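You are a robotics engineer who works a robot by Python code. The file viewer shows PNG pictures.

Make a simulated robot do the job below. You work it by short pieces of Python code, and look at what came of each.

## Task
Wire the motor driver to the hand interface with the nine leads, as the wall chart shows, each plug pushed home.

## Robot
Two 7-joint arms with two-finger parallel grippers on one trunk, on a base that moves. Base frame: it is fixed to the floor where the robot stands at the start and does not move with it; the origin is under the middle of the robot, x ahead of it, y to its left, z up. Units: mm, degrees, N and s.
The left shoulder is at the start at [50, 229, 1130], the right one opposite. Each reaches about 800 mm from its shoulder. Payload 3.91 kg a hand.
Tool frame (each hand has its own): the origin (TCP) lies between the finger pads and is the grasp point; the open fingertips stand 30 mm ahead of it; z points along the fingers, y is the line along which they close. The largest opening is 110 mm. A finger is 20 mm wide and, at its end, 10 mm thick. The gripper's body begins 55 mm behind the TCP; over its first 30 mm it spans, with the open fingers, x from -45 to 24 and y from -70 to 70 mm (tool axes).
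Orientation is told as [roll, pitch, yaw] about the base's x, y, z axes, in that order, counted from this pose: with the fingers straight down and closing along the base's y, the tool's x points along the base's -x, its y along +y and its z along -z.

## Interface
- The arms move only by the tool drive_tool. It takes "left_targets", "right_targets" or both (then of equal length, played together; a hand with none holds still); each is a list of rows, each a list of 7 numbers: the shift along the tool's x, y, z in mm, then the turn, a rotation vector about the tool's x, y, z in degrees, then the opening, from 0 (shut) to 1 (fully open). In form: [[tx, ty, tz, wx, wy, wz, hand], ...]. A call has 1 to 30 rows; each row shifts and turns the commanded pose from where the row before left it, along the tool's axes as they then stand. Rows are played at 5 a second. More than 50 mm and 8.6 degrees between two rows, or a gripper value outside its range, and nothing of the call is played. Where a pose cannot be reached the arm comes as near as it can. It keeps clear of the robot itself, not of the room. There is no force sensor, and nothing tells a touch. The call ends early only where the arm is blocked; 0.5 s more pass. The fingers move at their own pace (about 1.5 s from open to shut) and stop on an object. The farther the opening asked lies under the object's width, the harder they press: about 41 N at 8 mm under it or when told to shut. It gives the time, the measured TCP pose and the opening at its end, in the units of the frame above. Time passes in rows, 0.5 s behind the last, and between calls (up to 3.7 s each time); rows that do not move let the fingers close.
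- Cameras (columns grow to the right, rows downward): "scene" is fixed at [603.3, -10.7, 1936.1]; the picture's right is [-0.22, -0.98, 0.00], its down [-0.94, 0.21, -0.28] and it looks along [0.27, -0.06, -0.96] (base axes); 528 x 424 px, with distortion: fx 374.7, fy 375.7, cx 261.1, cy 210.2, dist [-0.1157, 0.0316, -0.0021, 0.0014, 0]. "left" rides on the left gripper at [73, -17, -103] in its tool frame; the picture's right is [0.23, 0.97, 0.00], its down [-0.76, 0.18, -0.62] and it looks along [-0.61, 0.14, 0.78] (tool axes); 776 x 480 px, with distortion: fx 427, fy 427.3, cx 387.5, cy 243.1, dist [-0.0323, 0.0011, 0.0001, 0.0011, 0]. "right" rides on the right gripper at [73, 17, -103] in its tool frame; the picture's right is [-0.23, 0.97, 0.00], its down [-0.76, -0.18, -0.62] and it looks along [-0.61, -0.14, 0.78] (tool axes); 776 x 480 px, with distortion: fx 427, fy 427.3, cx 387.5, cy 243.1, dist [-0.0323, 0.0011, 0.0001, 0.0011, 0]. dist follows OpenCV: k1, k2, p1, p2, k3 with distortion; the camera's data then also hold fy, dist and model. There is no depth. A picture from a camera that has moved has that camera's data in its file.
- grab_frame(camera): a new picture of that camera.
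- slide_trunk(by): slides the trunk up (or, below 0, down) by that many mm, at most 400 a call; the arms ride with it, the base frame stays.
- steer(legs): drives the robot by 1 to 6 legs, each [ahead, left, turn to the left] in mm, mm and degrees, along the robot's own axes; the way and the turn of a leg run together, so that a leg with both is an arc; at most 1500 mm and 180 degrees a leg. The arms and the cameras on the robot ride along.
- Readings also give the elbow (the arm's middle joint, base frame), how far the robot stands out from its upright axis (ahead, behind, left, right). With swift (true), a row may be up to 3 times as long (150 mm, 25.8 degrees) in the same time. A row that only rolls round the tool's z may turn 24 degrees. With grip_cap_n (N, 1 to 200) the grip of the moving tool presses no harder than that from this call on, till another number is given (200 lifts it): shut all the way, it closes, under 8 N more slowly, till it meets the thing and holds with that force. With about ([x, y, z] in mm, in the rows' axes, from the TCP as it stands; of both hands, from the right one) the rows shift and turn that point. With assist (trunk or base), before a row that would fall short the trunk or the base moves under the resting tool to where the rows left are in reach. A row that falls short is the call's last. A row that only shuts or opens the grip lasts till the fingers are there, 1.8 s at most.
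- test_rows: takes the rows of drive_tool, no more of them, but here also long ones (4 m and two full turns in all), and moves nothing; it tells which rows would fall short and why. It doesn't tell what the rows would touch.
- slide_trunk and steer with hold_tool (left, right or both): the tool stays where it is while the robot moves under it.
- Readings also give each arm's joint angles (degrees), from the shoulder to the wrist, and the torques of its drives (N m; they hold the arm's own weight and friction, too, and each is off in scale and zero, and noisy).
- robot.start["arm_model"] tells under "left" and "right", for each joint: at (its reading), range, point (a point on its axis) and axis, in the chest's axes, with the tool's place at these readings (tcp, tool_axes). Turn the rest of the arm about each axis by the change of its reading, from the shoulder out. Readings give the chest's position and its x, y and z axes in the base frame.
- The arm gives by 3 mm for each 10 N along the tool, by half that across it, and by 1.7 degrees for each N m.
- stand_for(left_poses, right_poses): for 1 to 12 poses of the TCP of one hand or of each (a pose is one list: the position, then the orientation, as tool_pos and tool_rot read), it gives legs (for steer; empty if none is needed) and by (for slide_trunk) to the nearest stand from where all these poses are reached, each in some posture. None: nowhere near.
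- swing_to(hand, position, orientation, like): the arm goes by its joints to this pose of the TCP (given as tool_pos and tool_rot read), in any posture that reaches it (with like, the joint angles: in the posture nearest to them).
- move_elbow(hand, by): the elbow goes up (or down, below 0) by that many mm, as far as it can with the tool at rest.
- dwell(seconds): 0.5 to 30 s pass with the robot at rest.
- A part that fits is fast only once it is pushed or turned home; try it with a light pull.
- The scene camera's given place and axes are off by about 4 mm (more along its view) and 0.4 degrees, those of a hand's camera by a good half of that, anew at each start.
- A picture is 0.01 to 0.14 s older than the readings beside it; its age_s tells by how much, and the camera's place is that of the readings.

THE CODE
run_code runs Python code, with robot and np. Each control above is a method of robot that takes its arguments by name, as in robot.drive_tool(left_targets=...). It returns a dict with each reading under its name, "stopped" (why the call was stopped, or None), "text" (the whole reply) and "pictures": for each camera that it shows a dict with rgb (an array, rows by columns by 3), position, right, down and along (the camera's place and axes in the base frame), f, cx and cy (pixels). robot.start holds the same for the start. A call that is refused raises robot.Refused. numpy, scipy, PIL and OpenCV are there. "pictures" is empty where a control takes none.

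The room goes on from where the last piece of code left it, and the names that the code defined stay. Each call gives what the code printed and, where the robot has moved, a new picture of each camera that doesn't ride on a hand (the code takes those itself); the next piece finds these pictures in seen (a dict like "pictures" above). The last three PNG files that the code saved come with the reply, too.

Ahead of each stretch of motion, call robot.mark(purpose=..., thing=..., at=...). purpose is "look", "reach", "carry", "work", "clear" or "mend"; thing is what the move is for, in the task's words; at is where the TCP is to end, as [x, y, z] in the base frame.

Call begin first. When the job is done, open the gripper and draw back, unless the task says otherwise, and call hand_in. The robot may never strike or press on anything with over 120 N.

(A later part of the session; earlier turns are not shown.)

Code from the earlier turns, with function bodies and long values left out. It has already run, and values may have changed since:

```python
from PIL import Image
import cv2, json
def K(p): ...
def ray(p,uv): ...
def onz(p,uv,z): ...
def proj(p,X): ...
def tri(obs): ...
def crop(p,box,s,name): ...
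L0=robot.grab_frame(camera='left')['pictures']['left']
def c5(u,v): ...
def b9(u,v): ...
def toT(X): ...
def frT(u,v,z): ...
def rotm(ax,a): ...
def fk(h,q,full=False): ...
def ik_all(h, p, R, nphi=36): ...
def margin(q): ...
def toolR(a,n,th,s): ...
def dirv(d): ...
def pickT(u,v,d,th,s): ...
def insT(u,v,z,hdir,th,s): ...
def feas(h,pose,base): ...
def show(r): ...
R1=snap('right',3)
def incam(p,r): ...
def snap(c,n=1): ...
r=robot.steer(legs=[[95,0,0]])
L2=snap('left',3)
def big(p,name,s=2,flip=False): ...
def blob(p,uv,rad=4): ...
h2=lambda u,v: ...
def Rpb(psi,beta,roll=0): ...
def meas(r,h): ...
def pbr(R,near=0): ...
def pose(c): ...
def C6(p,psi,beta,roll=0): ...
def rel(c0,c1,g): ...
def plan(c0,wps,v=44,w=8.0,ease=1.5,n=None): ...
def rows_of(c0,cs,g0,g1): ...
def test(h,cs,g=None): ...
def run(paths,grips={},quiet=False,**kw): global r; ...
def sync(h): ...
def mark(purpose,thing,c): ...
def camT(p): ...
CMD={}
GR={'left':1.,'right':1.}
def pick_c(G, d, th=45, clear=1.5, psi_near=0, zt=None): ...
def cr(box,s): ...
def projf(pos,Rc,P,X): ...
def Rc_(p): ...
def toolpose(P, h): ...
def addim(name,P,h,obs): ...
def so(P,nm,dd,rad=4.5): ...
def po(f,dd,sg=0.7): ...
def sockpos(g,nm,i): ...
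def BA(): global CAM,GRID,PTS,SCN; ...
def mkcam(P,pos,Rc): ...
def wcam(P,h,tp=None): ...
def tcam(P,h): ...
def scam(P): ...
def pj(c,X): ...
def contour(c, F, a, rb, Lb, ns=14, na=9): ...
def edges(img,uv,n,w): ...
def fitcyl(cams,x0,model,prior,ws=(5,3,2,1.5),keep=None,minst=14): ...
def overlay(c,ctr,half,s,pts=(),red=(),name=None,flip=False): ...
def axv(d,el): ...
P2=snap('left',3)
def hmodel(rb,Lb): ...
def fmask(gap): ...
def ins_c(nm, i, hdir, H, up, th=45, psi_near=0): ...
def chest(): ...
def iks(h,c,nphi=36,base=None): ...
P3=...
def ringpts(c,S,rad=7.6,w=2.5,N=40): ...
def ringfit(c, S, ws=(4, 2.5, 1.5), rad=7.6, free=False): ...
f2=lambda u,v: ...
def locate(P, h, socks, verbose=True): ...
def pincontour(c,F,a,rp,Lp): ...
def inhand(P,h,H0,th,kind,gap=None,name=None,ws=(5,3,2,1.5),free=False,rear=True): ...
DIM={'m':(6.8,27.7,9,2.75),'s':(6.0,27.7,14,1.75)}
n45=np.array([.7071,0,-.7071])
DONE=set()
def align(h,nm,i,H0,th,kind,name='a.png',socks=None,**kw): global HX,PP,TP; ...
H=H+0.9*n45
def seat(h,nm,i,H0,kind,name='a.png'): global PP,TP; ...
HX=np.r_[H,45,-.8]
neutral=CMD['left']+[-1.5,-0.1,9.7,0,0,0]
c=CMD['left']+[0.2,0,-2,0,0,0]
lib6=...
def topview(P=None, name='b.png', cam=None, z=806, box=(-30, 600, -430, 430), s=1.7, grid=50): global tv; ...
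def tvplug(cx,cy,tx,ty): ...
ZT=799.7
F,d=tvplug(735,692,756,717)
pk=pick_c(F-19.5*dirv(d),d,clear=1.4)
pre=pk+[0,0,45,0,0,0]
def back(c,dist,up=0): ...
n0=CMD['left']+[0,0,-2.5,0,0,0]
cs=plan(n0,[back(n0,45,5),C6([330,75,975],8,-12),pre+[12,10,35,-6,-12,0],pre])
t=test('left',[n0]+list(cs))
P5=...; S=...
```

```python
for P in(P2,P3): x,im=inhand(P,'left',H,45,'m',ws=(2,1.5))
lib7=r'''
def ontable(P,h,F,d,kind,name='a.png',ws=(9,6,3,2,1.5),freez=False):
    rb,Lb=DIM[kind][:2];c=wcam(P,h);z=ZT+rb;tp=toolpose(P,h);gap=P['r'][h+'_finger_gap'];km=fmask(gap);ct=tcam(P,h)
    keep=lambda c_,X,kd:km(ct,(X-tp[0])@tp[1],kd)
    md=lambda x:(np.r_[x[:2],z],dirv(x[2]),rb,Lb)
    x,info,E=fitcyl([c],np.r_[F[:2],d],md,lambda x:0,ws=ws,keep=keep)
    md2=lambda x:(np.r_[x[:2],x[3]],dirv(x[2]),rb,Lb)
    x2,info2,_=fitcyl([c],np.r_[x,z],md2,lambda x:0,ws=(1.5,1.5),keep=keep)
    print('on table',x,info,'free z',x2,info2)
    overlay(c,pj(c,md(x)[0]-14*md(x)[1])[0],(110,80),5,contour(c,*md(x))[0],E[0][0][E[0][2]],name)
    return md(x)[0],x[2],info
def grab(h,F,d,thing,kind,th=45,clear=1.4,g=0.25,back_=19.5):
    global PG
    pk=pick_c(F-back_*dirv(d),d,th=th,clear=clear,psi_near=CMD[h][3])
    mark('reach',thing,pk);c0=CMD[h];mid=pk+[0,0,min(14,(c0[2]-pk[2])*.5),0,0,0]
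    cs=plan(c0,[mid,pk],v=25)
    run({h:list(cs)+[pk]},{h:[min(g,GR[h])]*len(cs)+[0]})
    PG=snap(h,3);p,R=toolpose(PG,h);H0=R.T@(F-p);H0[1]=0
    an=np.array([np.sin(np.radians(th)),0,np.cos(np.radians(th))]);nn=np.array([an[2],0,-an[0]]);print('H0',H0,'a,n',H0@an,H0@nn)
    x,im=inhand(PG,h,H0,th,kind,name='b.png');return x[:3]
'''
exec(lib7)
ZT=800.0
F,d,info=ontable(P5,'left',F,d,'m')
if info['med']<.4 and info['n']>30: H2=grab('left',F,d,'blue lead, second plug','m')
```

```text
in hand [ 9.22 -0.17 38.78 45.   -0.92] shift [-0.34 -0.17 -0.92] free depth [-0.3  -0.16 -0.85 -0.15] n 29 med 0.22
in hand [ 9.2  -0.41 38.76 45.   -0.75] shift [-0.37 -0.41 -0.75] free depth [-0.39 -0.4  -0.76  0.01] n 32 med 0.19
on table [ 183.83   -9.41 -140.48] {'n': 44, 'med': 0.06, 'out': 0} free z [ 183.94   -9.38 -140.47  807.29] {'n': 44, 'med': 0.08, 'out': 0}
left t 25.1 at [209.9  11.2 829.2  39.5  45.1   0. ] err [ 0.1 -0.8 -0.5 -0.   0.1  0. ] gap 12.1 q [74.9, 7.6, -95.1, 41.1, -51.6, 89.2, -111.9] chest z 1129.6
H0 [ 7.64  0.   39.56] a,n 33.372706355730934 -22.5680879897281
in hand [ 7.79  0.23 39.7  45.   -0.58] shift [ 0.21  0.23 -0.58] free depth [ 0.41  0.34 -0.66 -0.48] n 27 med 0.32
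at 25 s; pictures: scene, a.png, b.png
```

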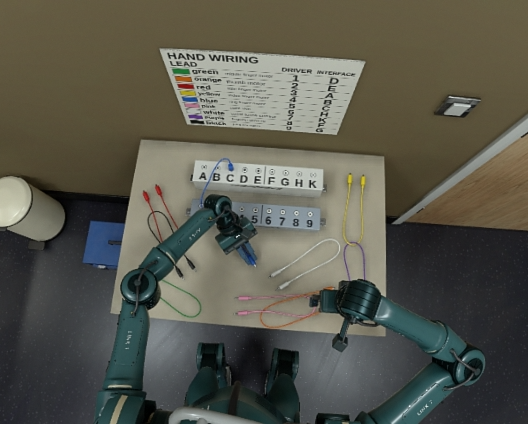

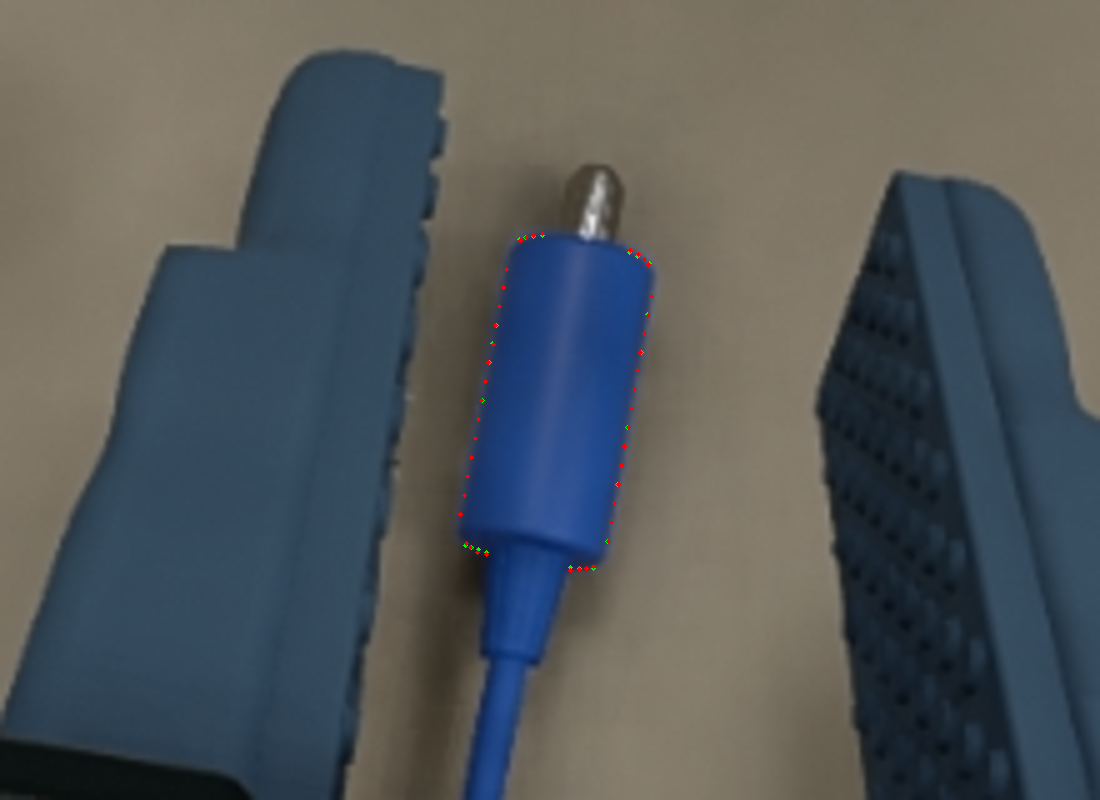

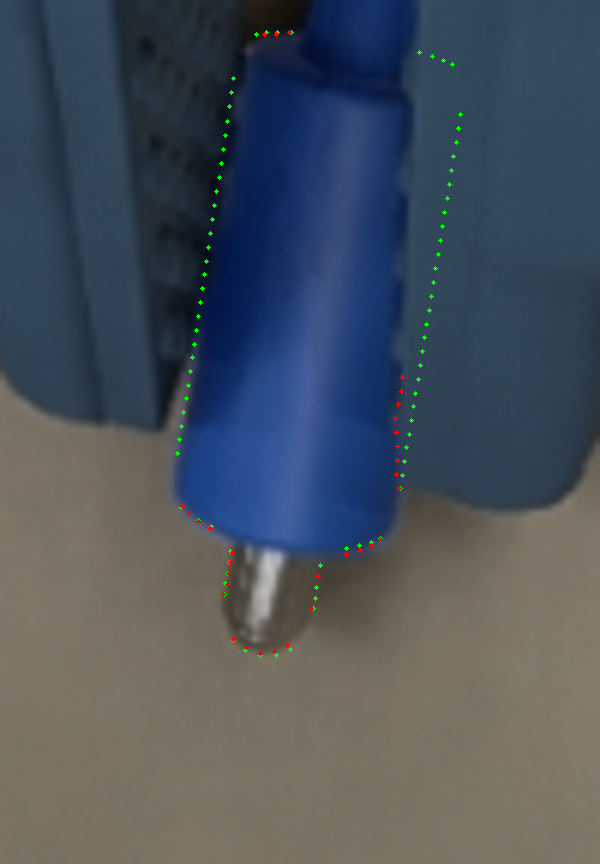

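```python
H=H2-0.35*n45
hov=ins_c('D',4,172,H,9.5+5);c0=CMD['left'];print(hov)
cs=plan(c0,[c0+[0,0,35,-4,-6,0],C6([262,8,915],15,-2),hov+[-10,1,22,3,5,0],hov]);t=test('left',cs)
if 'every row' in t['text']:
    mark('carry','blue lead to driver 5',hov)
    run({'left':list(cs)+[hov]})
    off=align('left','D',4,H,45,'m',ws=(2,1.5,1.5));S=snap('scene',3);_=topview(S);big(PP,'c.png',flip=True)
```

```text
[322.39   2.08 888.43  -8.   -45.     0.  ]
test left 15 every row is in reach
left t 28.8 at [323.8   2.5 888.8  -8.1 -44.9   0. ] err [ 1.4  0.4  0.4 -0.1  0.1  0. ] gap 12.0 q [98.1, 9.5, -122.1, 83.2, -130.7, 49.4, -87.3] chest z 1131.9
rings [(('D', 1), 0.16), (('D', 2), 0.17), (('D', 3), 0.16), (('D', 4), 0.15), (('D', 5), 0.15), (('D', 6), 0.15), (('D', 7), 0.15)] corr [-0.72  0.63  0.25 -0.09  0.01 -0.05] sd [0.09 0.05 0.05] res 0.12
in hand [ 7.68  0.06 40.09 45.   -0.05] shift [ 0.2   0.06 -0.05] free depth [ 0.27  0.09 -0.   -0.22] n 32 med 0.26
tip-socket [0.47 0.8  4.67] face height 14.17 axis [-0. -0. -1.] tool-cmd [ 0.56  1.11 -0.11] [-0.07  0.06 -0.14] torq [15.84, 0.19, 5.56, 1.38, -0.69, 0.23, -0.31]
at 29 s; pictures: scene, a.png, b.png, c.png
```

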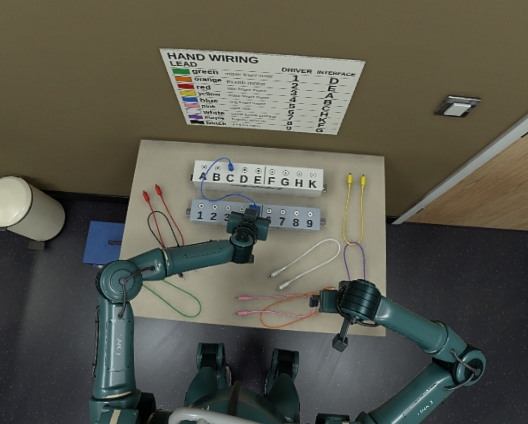

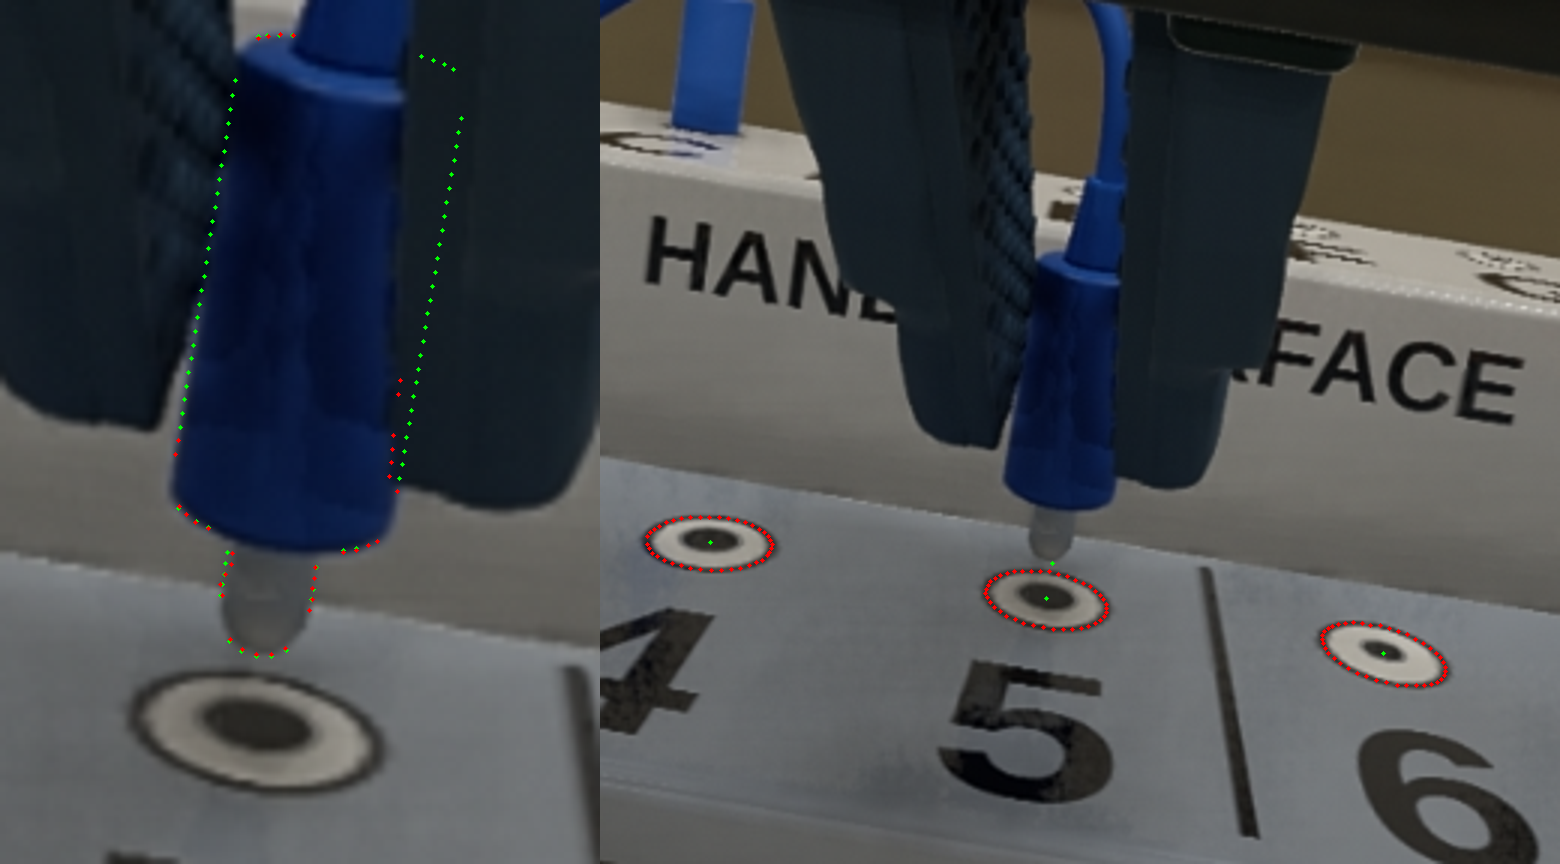

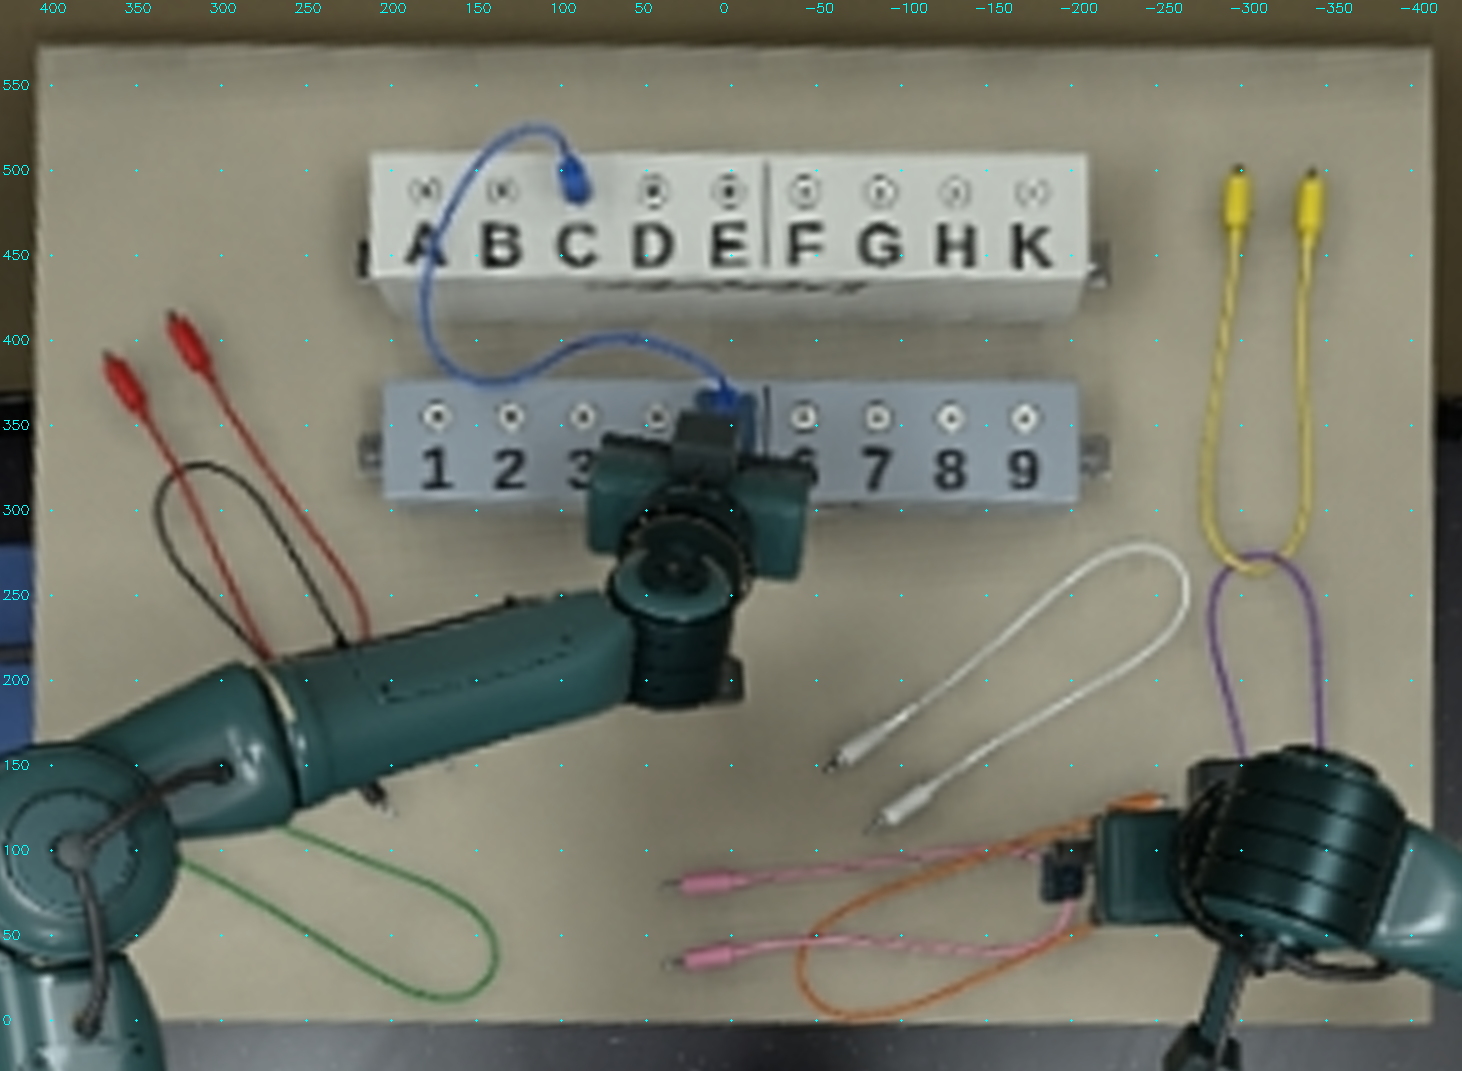

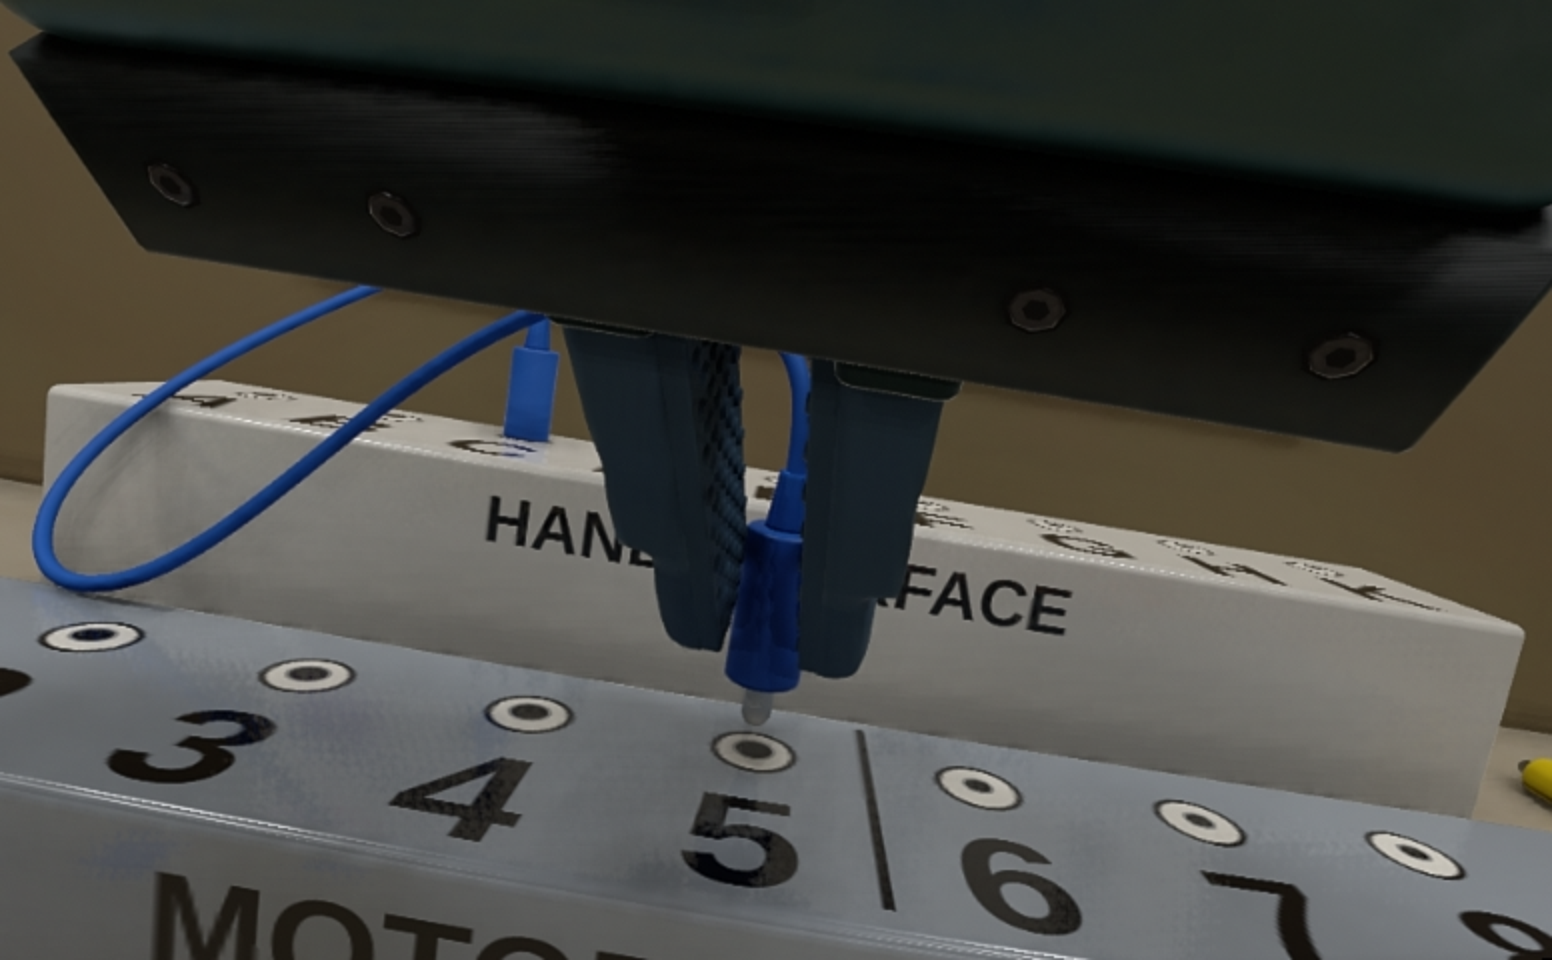

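```python
lib8=r'''
def push(h,nm,i,off,kind,thing,over=11,name='a.png'):
    global NEU
    Lp=DIM[kind][2];c0=CMD[h];fw=dirv(c0[3]);e=lambda dz,f=0:c0+np.r_[-off[0],-off[1],-dz,0,0,0]+np.r_[f*fw,0,0,0]
    z0=off[2];cs=[e(max(0,z0-2))] if z0<8 else [e((z0-2)*.6),e(z0-2)]
    cs+=[e(z0+.5)];tot=Lp+over;n=int(np.ceil(tot/4.2))
    cs+=[e(z0+tot*(k+1)/n,.17*over*min(1,(k+1)/n*1.15)) for k in range(n)]
    NEU=e(z0+Lp);mark('work',thing,NEU);run({h:cs})
    return seat(h,nm,i,HX[:3],kind,name)
def pull(h,nm,i,kind,thing,up=3,name='b.png'):
    mark('work','light pull on '+thing,NEU);c0=CMD[h]
    run({h:[(c0+NEU)/2,NEU,NEU+[0,0,up,0,0,0]]})
    return seat(h,nm,i,HX[:3],kind,name)
'''
exec(lib8)
addim('P6',PP,'left',PP['ob'])
_=push('left','D',4,off,'m','blue plug into driver 5')
```

```text
left t 30.5 at [322.6   2.  873.3  -7.9 -45.7   0.2] err [-1.2  1.  10.   0.1 -0.7  0.2] gap 12.0 q [95.9, 8.7, -122.6, 81.8, -133.7, 49.3, -85.3] chest z 1131.9
rings [(('D', 1), 0.15), (('D', 2), 0.15), (('D', 3), 0.16), (('D', 5), 0.15), (('D', 6), 0.15), (('D', 7), 0.16)] corr [-0.65  0.59  0.74 -0.08  0.   -0.16] sd [0.07 0.06 0.05] res 0.1
face-socket (if no slip) [ 0.49  0.01 -0.12] tool-cmd [-1.29  1.22 10.46] torq [6.98, -1.4, 1.53, 3.19, 0.49, -0.59, -0.19]
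at 31 s; pictures: scene, a.png
```

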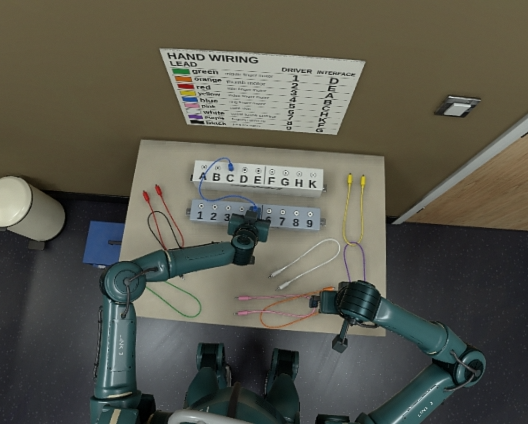

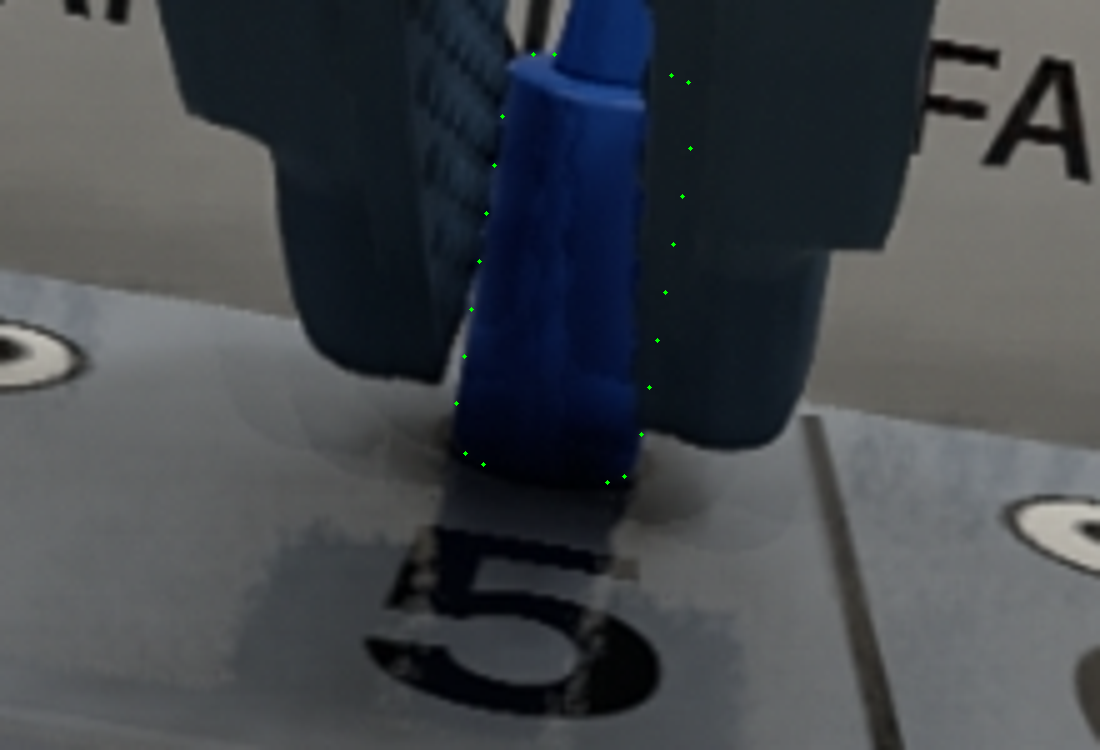

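```python
_=pull('left','D',4,'m','blue plug in driver 5',name='a.png');DONE.add(('D',4))
Q=snap('right',5)
ims=[np.array(Image.fromarray(P['rgb']).crop(b).resize((700,560),Image.BICUBIC)) for P,b in((Q,(320,215,390,271)),(R1,(325,240,395,296)),(R1,(410,0,530,96)),(L2,(540,15,660,111)))]
Image.fromarray(np.vstack([np.hstack(ims[:2]),np.hstack(ims[2:])])).save('b.png')
crop(L0,(110,25,320,145),7,'c.png')
```

```text
left t 31.3 at [323.6   2.5 873.5  -8.  -44.8   0. ] err [ 1.7  1.3 -3.8  0.   0.2  0. ] gap 12.0 q [96.4, 9.0, -122.4, 82.2, -132.3, 49.2, -86.3] chest z 1130.5
rings [(('D', 1), 0.15), (('D', 2), 0.15), (('D', 3), 0.15), (('D', 5), 0.15), (('D', 6), 0.16), (('D', 7), 0.15)] corr [-1.03 -0.04  0.62 -0.04  0.01 -0.07] sd [0.07 0.06 0.05] res 0.12
face-socket (if no slip) [ 0.57  0.05 -0.13] tool-cmd [ 1.16  1.09 -3.21] torq [18.0, -0.8, 6.93, 2.39, -0.64, 0.19, -0.29]
at 31 s; pictures: scene, a.png, b.png, c.png
```

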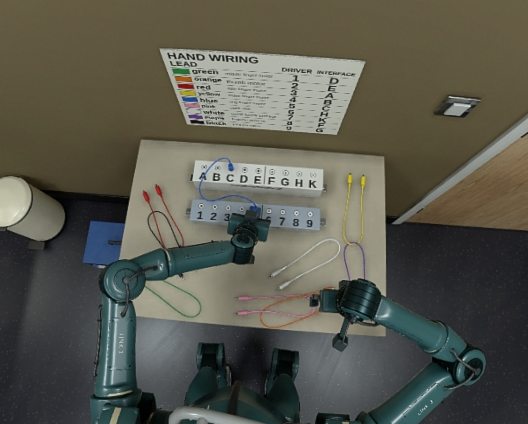

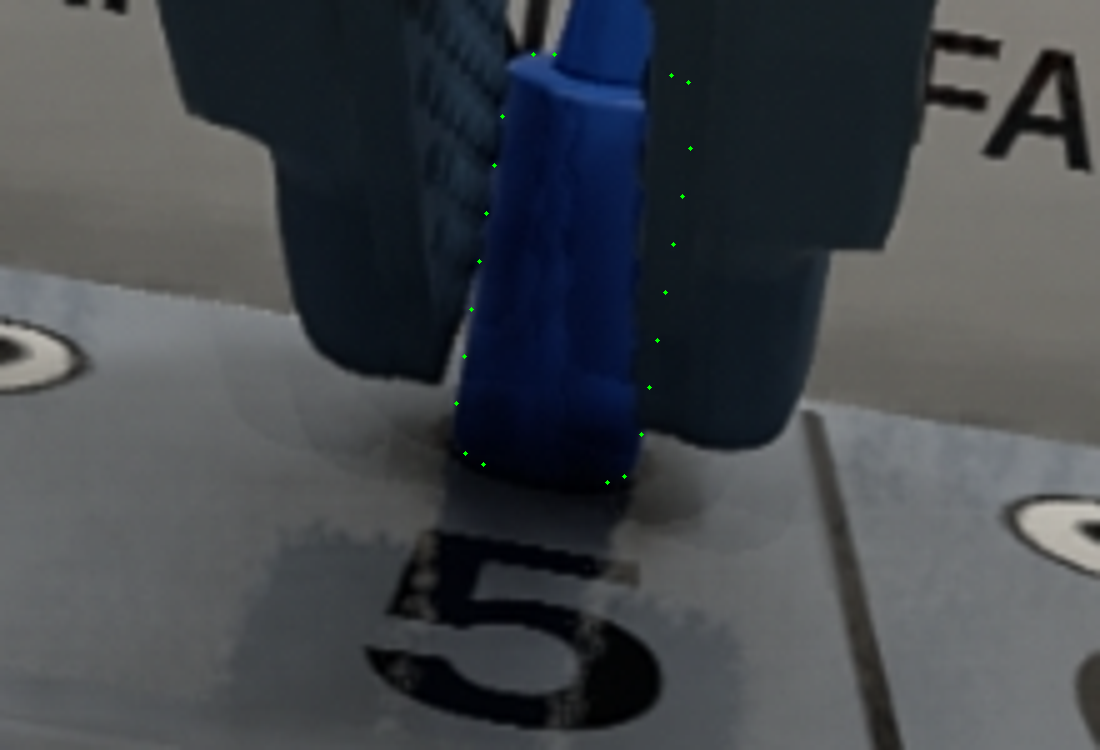

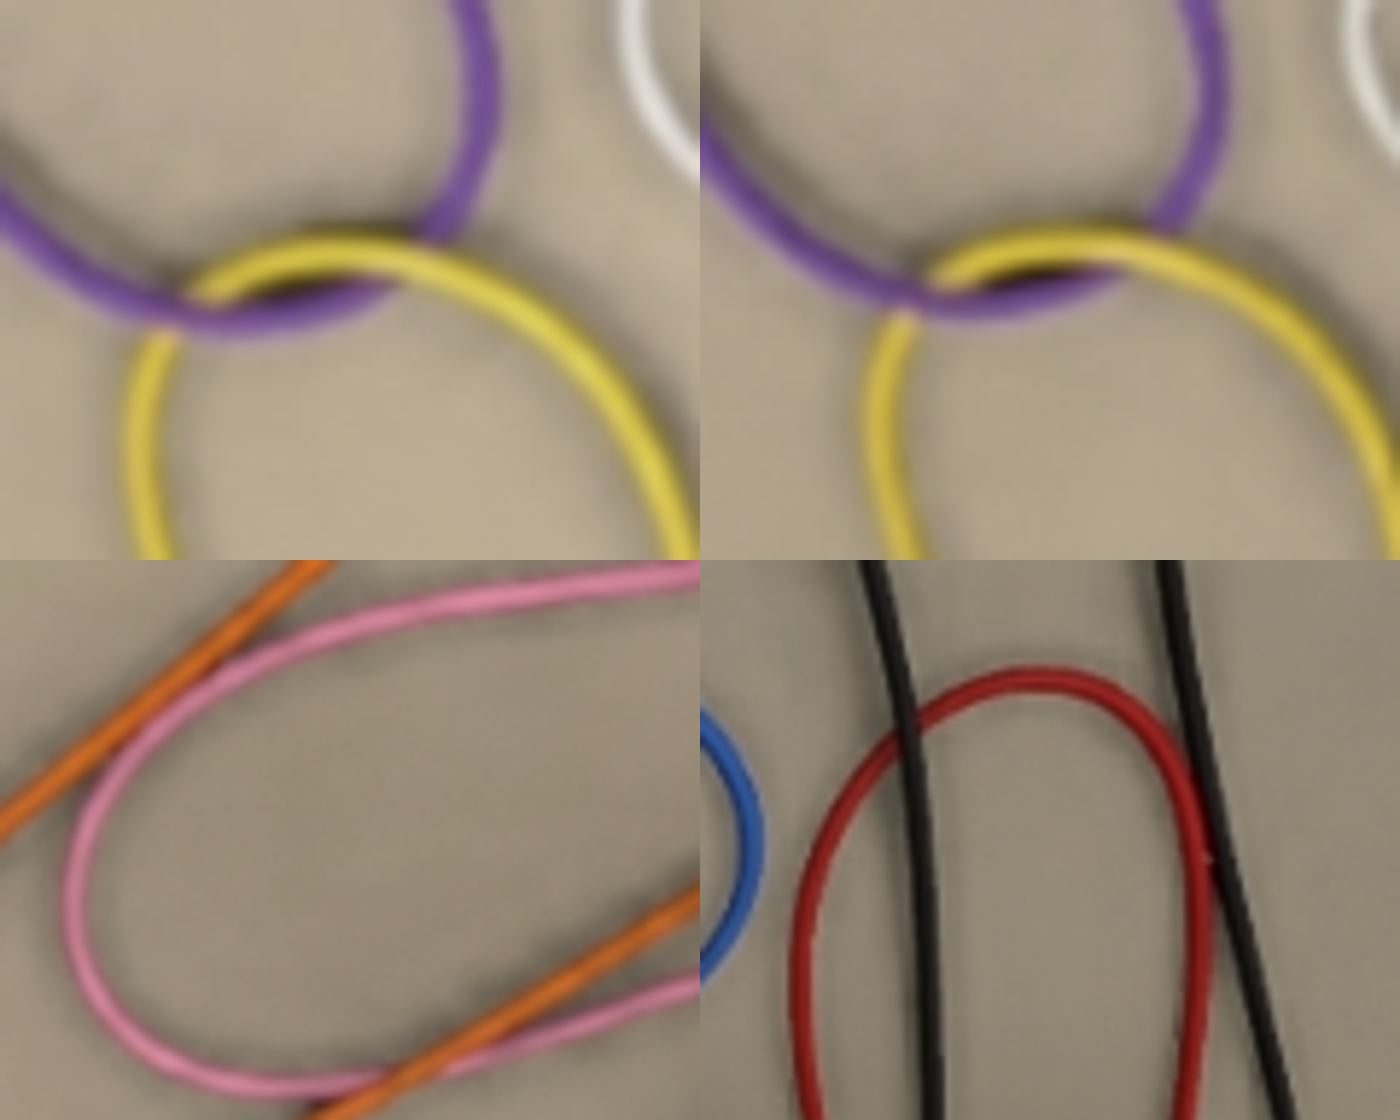

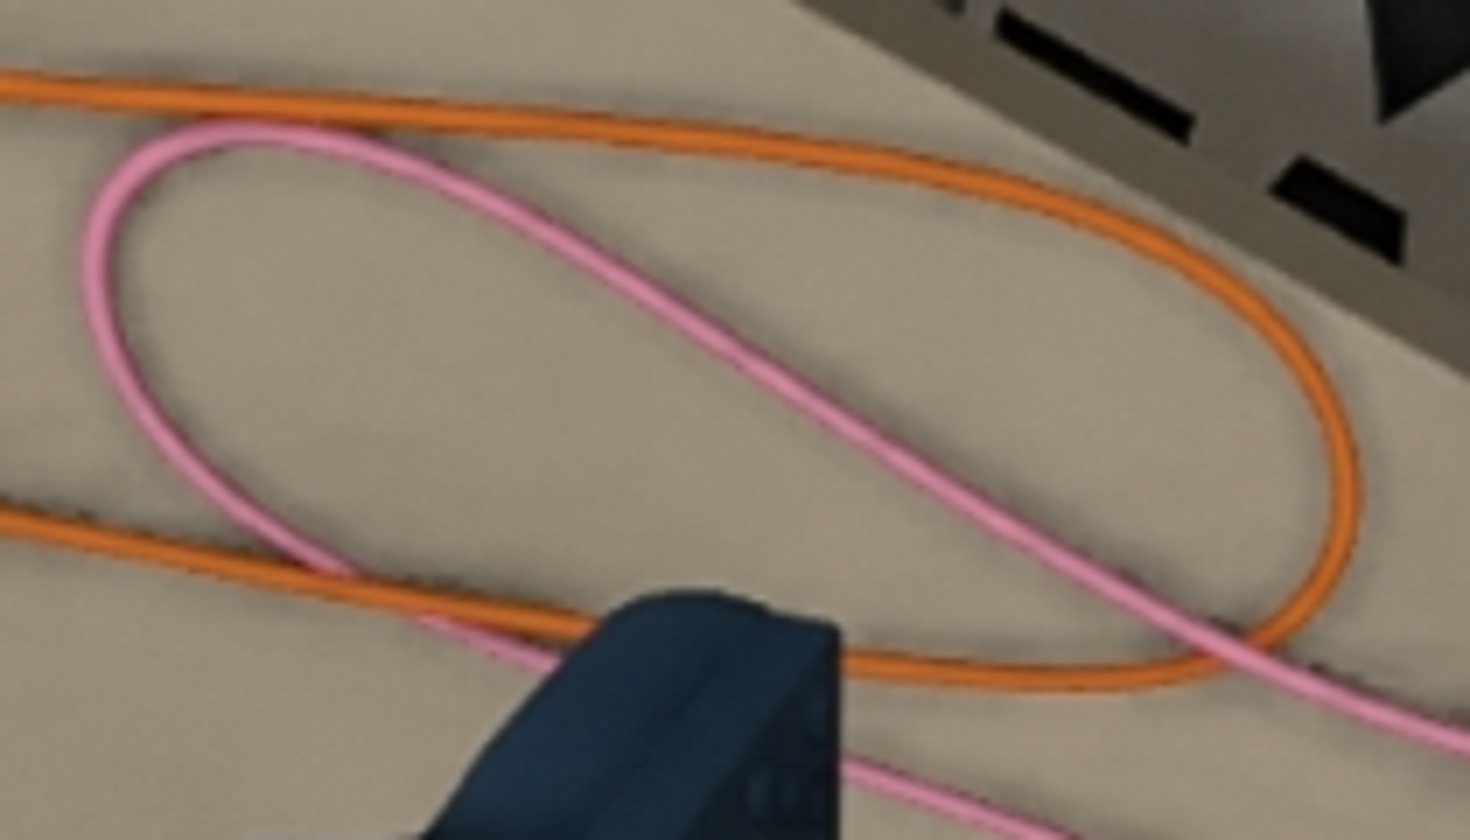

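```python
def post(h,c,base=None):
    q,el=iks(h,c,72,base);o=[]
    for br in(1,-1):
        for tgt in(-55,-90,-120):
            m=(np.sign(q[:,5])==br)&(np.abs(q[:,2]-tgt)<7)&(q[:,1]>-23)
            if m.any(): k=np.where(m)[0][np.argmin(np.abs(q[m,2]-tgt))];o.append('%s'%q[k].round().astype(int).tolist())
            else: o.append('-')
    return ' + '+' '.join(o[:3])+'\n          - '+' '.join(o[3:])
for h,lst in(('left',[('green',141,325,65),('red',373,359,25),('black',165,183,-136),('orange',125,-235,-76)]),('right',[('white',160,-76,124),('pink',80,16,96),('orange',125,-235,-76),('yellow',482,-294,-5),('purple',58,-320,-168)])):
    for k,u,v,d in lst: print(h[0],'%7s'%k,post(h,pick_c(np.array([u,v,0]),d)))
for h,lst in(('left',[('I',3,180),('I',3,150),('I',0,180),('D',0,180),('D',0,140),('D',2,180),('D',8,140),('I',4,165)]),('right',[('I',8,180),('I',8,215),('I',7,190),('I',5,200),('I',4,205),('D',6,180),('D',5,190),('D',3,200),('D',1,215)])):
    for nm,i,hd_ in lst: print(h[0],nm,i,hd_,post(h,ins_c(nm,i,hd_,H,0)))
print(r['right_joint angles'])
```

```text
l   green  + - [61, 51, -90, 117, -149, 110, 131] [86, 47, -120, 117, -136, 99, 145]
          - - [61, 51, -90, 117, 31, -110, -49] [86, 47, -120, 117, 44, -99, -35]
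l     red  + [48, 41, -53, 77, -159, 64, 61] [73, 46, -93, 77, -146, 55, 81] [89, 42, -121, 77, -138, 47, 93]
          - [48, 41, -53, 77, 21, -64, -119] [73, 46, -93, 77, 34, -55, -99] [89, 42, -121, 77, 42, -47, -87]
l   black  + [54, 35, -56, 67, -78, 104, -108] [73, 39, -93, 67, -54, 89, -114] [87, 36, -118, 67, -37, 81, -122]
          - [54, 35, -56, 67, 102, -104, 72] [73, 39, -93, 67, 126, -89, 66] [87, 36, -118, 67, 143, -81, 58]
l  orange  + [33, -10, -55, 84, -146, 66, -15] [64, 0, -91, 84, -126, 42, 14] [89, -7, -120, 84, -122, 19, 44]
          - [33, -10, -55, 84, 34, -66, 165] [64, 0, -91, 84, 54, -42, -166] [89, -7, -120, 84, 58, -19, -136]
r   white  + [50, 28, -54, 76, -82, 91, -86] [70, 33, -89, 76, -58, 74, -93] [87, 30, -118, 76, -34, 63, -105]
          - [50, 28, -54, 76, 98, -91, 94] [70, 33, -89, 76, 122, -74, 87] [87, 30, -118, 76, 146, -63, 75]
r    pink  + [34, 31, -54, 110, -106, 67, -40] [62, 39, -88, 110, -92, 43, -35] [86, 34, -118, 110, -74, 22, -40]
          - [34, 31, -54, 110, 74, -67, 140] [62, 39, -88, 110, 88, -43, 145] [86, 34, -118, 110, 106, -22, 140]
r  orange  + - - [88, 26, -119, 109, -116, 105, 164]
          - - - [88, 26, -119, 109, 64, -105, -16]
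r  yellow  + [64, 19, -55, 35, -141, 41, 24] [74, 22, -93, 35, -116, 32, 35] [82, 20, -119, 35, -97, 25, 39]
          - [64, 19, -55, 35, 39, -41, -156] [74, 22, -93, 35, 64, -32, -145] [82, 20, -119, 35, 83, -25, -141]
r  purple  + - [71, 49, -92, 87, -81, 113, -152] [90, 45, -121, 87, -68, 99, -156]
          - - [71, 49, -92, 87, 99, -113, 28] [90, 45, -121, 87, 112, -99, 24]
l I 3 180  + [67, 1, -57, 49, -159, 63, -135] [81, 5, -90, 49, -134, 54, -121] [93, 2, -118, 49, -113, 44, -112]
          - [67, 1, -57, 49, 21, -63, 45] [81, 5, -90, 49, 46, -54, 59] [93, 2, -118, 49, 67, -44, 68]
l I 3 150  + - [81, 14, -89, 49, -103, 38, -170] [93, 11, -119, 49, -76, 26, -170]
          - [67, 9, -54, 49, 51, -52, 1] [81, 14, -89, 49, 77, -38, 10] [93, 11, -119, 49, 104, -26, 10]
l I 0 180  + [64, 19, -55, 62, -150, 61, -143] [82, 24, -92, 62, -129, 49, -126] [95, 21, -119, 62, -115, 38, -116]
          - [64, 19, -55, 62, 30, -61, 37] [82, 24, -92, 62, 51, -49, 54] [95, 21, -119, 62, 65, -38, 64]
l D 0 180  + [51, 34, -58, 95, -157, 71, -127] [72, 39, -88, 95, -147, 62, -109] [94, 35, -118, 95, -141, 51, -91]
          - [51, 34, -58, 95, 23, -71, 53] [72, 39, -88, 95, 33, -62, 71] [94, 35, -118, 95, 39, -51, 89]
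l D 0 140  + [50, 41, -51, 86, -114, 52, 172] - -
          - [54, 43, -57, 86, 68, -49, -7] [77, 47, -92, 86, 81, -32, 0] [95, 44, -120, 86, 95, -18, 2]
l D 2 180  + [52, 21, -60, 90, -163, 76, -123] [74, 26, -90, 90, -149, 68, -103] [96, 21, -121, 90, -137, 54, -83]
          - [49, 19, -55, 90, 14, -77, 53] [74, 26, -90, 90, 31, -68, 77] [96, 21, -121, 90, 43, -54, 97]
l D 8 140  + [56, -10, -53, 57, -152, 56, -167] [75, -4, -91, 57, -126, 42, -146] [91, -8, -120, 57, -106, 27, -133]
          - [56, -10, -53, 57, 28, -56, 13] [75, -4, -91, 57, 54, -42, 34] [91, -8, -120, 57, 74, -27, 47]
l I 4 165  + [68, 0, -57, 46, -148, 55, -152] [81, 4, -90, 46, -124, 45, -139] [92, 1, -118, 46, -102, 35, -132]
          - [68, 0, -57, 46, 32, -55, 28] [81, 4, -90, 46, 56, -45, 41] [92, 1, -118, 46, 78, -35, 48]
r I 8 180  + [64, 18, -55, 61, -150, 61, -143] [82, 23, -92, 61, -129, 49, -127] [95, 20, -118, 61, -115, 38, -117]
          - [64, 18, -55, 61, 30, -61, 37] [82, 23, -92, 61, 51, -49, 53] [95, 20, -118, 61, 65, -38, 63]
r I 8 215  + [67, 22, -53, 49, -109, 53, 158] [82, 27, -92, 49, -78, 38, 159] [93, 24, -119, 49, -48, 29, 151]
          - [67, 22, -53, 49, 71, -53, -22] [82, 27, -92, 49, 102, -38, -21] [93, 24, -119, 49, 132, -29, -29]
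r I 7 190  + [64, 16, -55, 59, -144, 57, -153] [81, 21, -91, 59, -124, 45, -138] [96, 17, -122, 59, -105, 31, -128]
          - [64, 16, -55, 59, 36, -57, 27] [81, 21, -91, 59, 56, -45, 42] [96, 17, -122, 59, 75, -31, 52]
r I 5 200  + [66, 6, -54, 51, -142, 54, -163] [80, 11, -88, 51, -119, 43, -150] [94, 7, -122, 51, -93, 28, -143]
          - [66, 6, -54, 51, 38, -54, 17] [80, 11, -88, 51, 61, -43, 30] [94, 7, -122, 51, 87, -28, 37]
r I 4 205  + [69, 1, -57, 44, -136, 51, -168] [81, 5, -90, 44, -111, 40, -158] [92, 2, -119, 44, -85, 29, -155]
          - [69, 1, -57, 44, 44, -51, 12] [81, 5, -90, 44, 69, -40, 22] [92, 2, -119, 44, 95, -29, 25]
r D 6 180  + [52, 20, -60, 89, -163, 76, -124] [74, 25, -90, 89, -149, 67, -103] [95, 20, -120, 89, -137, 54, -84]
          - [49, 18, -55, 89, 14, -77, 53] [74, 25, -90, 89, 31, -67, 77] [95, 20, -120, 89, 43, -54, 96]
r D 5 190  + [50, 15, -55, 87, -162, 72, -136] [73, 22, -89, 87, -147, 61, -112] [94, 18, -119, 87, -137, 48, -92]
          - [50, 15, -55, 87, 18, -72, 44] [73, 22, -89, 87, 33, -61, 68] [94, 18, -119, 87, 43, -48, 88]
r D 3 200  + [51, 5, -56, 78, -161, 68, -144] [75, 12, -91, 78, -142, 55, -118] [93, 7, -118, 78, -132, 42, -100]
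          - [51, 5, -56, 78, 19, -68, 36] [75, 12, -91, 78, 38, -55, 62] [93, 7, -118, 78, 48, -42, 80]
r D 1 215  + [54, -5, -54, 65, -153, 59, -161] [74, 2, -88, 65, -133, 46, -140] [91, -2, -118, 65, -117, 31, -122]
          - [54, -5, -54, 65, 27, -59, 19] [74, 2, -88, 65, 47, -46, 40] [91, -2, -118, 65, 63, -31, 58]
[84.5, 53.1, -57.8, 122.4, -77.2, 115.1, -108.8]
at 31 s; pictures: none, as the robot has not moved
```

```python
def fe(h,c,base,br=None):
    q,el=iks(h,c,36,base)
    if not len(q): return -99
    m=(q[:,2]<-30)&(q[:,2]>-130)
    if br: m&=np.sign(q[:,5])==br
    return int(margin(q[m]).max()) if m.any() else -99
jobs=[('left','green',pick_c(np.array([101,344,0]),65)),('left','red',pick_c(np.array([396,320,0]),29)),('left','redO',pick_c(np.array([373,359,0]),25)),('left','blackO',pick_c(np.array([140,216,0]),-140)),('left','black180',pick_c(np.array([200,200,0]),150)),('left','Y2',pick_c(np.array([350,-300,0]),-20)),('left','O1',pick_c(np.array([125,-235,0]),-76)),
('right','white',pick_c(np.array([160,-76,0]),124)),('right','pink',pick_c(np.array([37,15,0]),99)),('right','Y1',pick_c(np.array([482,-294,0]),-5)),('right','U1',pick_c(np.array([58,-320,0]),-168)),('right','U2',pick_c(np.array([200,-330,0]),-165))]
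jobs+=[('left',nm+str(i+1),ins_c(nm,i,hd_,H,0)) for nm,i,hd_ in(('I',0,180),('I',1,175),('I',3,170),('I',4,165),('I',6,160),('D',8,150),('D',0,180))]
jobs+=[('right','r'+nm+str(i+1),ins_c(nm,i,hd_,H,0)) for nm,i,hd_ in(('I',8,185),('I',7,190),('I',5,200),('I',4,203),('D',3,205),('D',1,215))]
print(' '*22,[j[1] for j in jobs])
for base in [(-284,vb,z,-.4) for vb in(0,-60,-100,-140) for z in(1130,1080)]:
    print(base,[fe(h,c,base) for h,k,c in jobs])
```

```text
['green', 'red', 'redO', 'blackO', 'black180', 'Y2', 'O1', 'white', 'pink', 'Y1', 'U1', 'U2', 'I1', 'I2', 'I4', 'I5', 'I7', 'D9', 'D1', 'rI9', 'rI8', 'rI6', 'rI5', 'rD4', 'rD2']
(-284, 0, 1130, -0.4) [14, 53, 56, 28, 4, -99, 22, 45, 27, 18, 15, 3, 45, 42, 31, 26, 2, 16, 49, 45, 43, 33, 27, 36, 24]
(-284, 0, 1080, -0.4) [12, 50, 52, 25, 2, -99, 23, 43, 22, 27, 11, 1, 47, 43, 33, 27, 10, 17, 46, 47, 44, 34, 28, 37, 25]
(-284, -60, 1130, -0.4) [18, 51, 57, 24, 8, -99, 33, 47, 31, 20, 19, 2, 47, 46, 41, 36, 23, 27, 48, 39, 34, 23, 12, 26, 12]
(-284, -60, 1080, -0.4) [14, 53, 58, 21, 5, -99, 34, 46, 27, 28, 18, 0, 49, 49, 42, 37, 24, 28, 45, 40, 36, 24, 16, 27, 14]
(-284, -100, 1130, -0.4) [21, 48, 53, 21, 6, -99, 40, 42, 36, 18, 21, 3, 46, 47, 45, 42, 30, 34, 48, 33, 28, 13, -99, 18, 2]
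(-284, -100, 1080, -0.4) [16, 53, 53, 18, 3, 1, 39, 44, 31, 27, 18, 2, 49, 49, 47, 43, 31, 35, 45, 34, 29, 16, -99, 19, 4]
(-284, -140, 1130, -0.4) [23, 44, 48, 17, 7, 9, 39, 36, 37, 14, 21, 1, 45, 46, 46, 44, 37, 41, 49, 26, 20, -99, -99, 9, -99]
(-284, -140, 1080, -0.4) [19, 49, 48, 15, 4, 11, 34, 38, 37, 24, 18, 0, 47, 48, 48, 46, 38, 42, 46, 27, 22, -99, -99, 11, -99]
at 31 s; pictures: none, as the robot has not moved
```

```python
def release(h,thing,g=0.27):
    mark('clear',thing,back(NEU,45,5));run({h:[NEU,NEU]},{h:[0,g]},quiet=True)
F=PTS['w1']-14*dirv(124);d=124;F[2]=806
pk=pick_c(F-19.5*dirv(d),d,clear=1.0);pre=pk+[0,0,45,0,0,0];print(pre)
csR=plan(CMD['right'],[pre+[-10,-14,50,8,-8,0],pre])
csL=plan(NEU,[back(NEU,45,5),C6([235,45,965],8,-25),C6([170,130,1010],40,5)])
t1=test('right',csR);t2=test('left',[NEU]+list(csL))
if 'every row' in t1['text'] and 'every row' in t2['text']:
    release('left','blue plug in driver 5')
    csR=[CMD['right']]*3+list(csR)
    mark('reach','white lead, first plug',pk)
    run({'left':csL,'right':csR},{'right':0.27})
    PQ=snap('right',3);F,d,info=ontable(PQ,'right',F,d,'s');S=snap('scene',3);_=topview(S);big(PQ,'c.png')
```

```text
[173.31 -94.03 874.28 -56.    45.     0.  ]
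test right 11 every row is in reach
test left 13 every row is in reach
left t 35.3 at [ 169.6  131.8 1008.7   39.8    4.9    0. ] err [-0.4  1.8 -1.3 -0.2 -0.1  0. ] gap 30.4 q [112.1, 35.4, -107.5, 98.6, -68.0, 82.6, -80.9] chest z 1133.4
right t 35.3 at [173.7 -93.4 873.6 -55.7  45.    0.4] err [ 0.4  0.7 -0.7  0.3  0.   0.4] gap 29.5 q [68.5, 34.4, -78.9, 77.7, -61.9, 80.5, -88.0] chest z 1133.4
on table [154.52 -65.34 125.61] {'n': 43, 'med': 0.25, 'out': 6} free z [152.71 -63.53 125.43 797.9 ] {'n': 44, 'med': 0.12, 'out': 4}
at 35 s; pictures: scene, a.png, b.png, c.png
```

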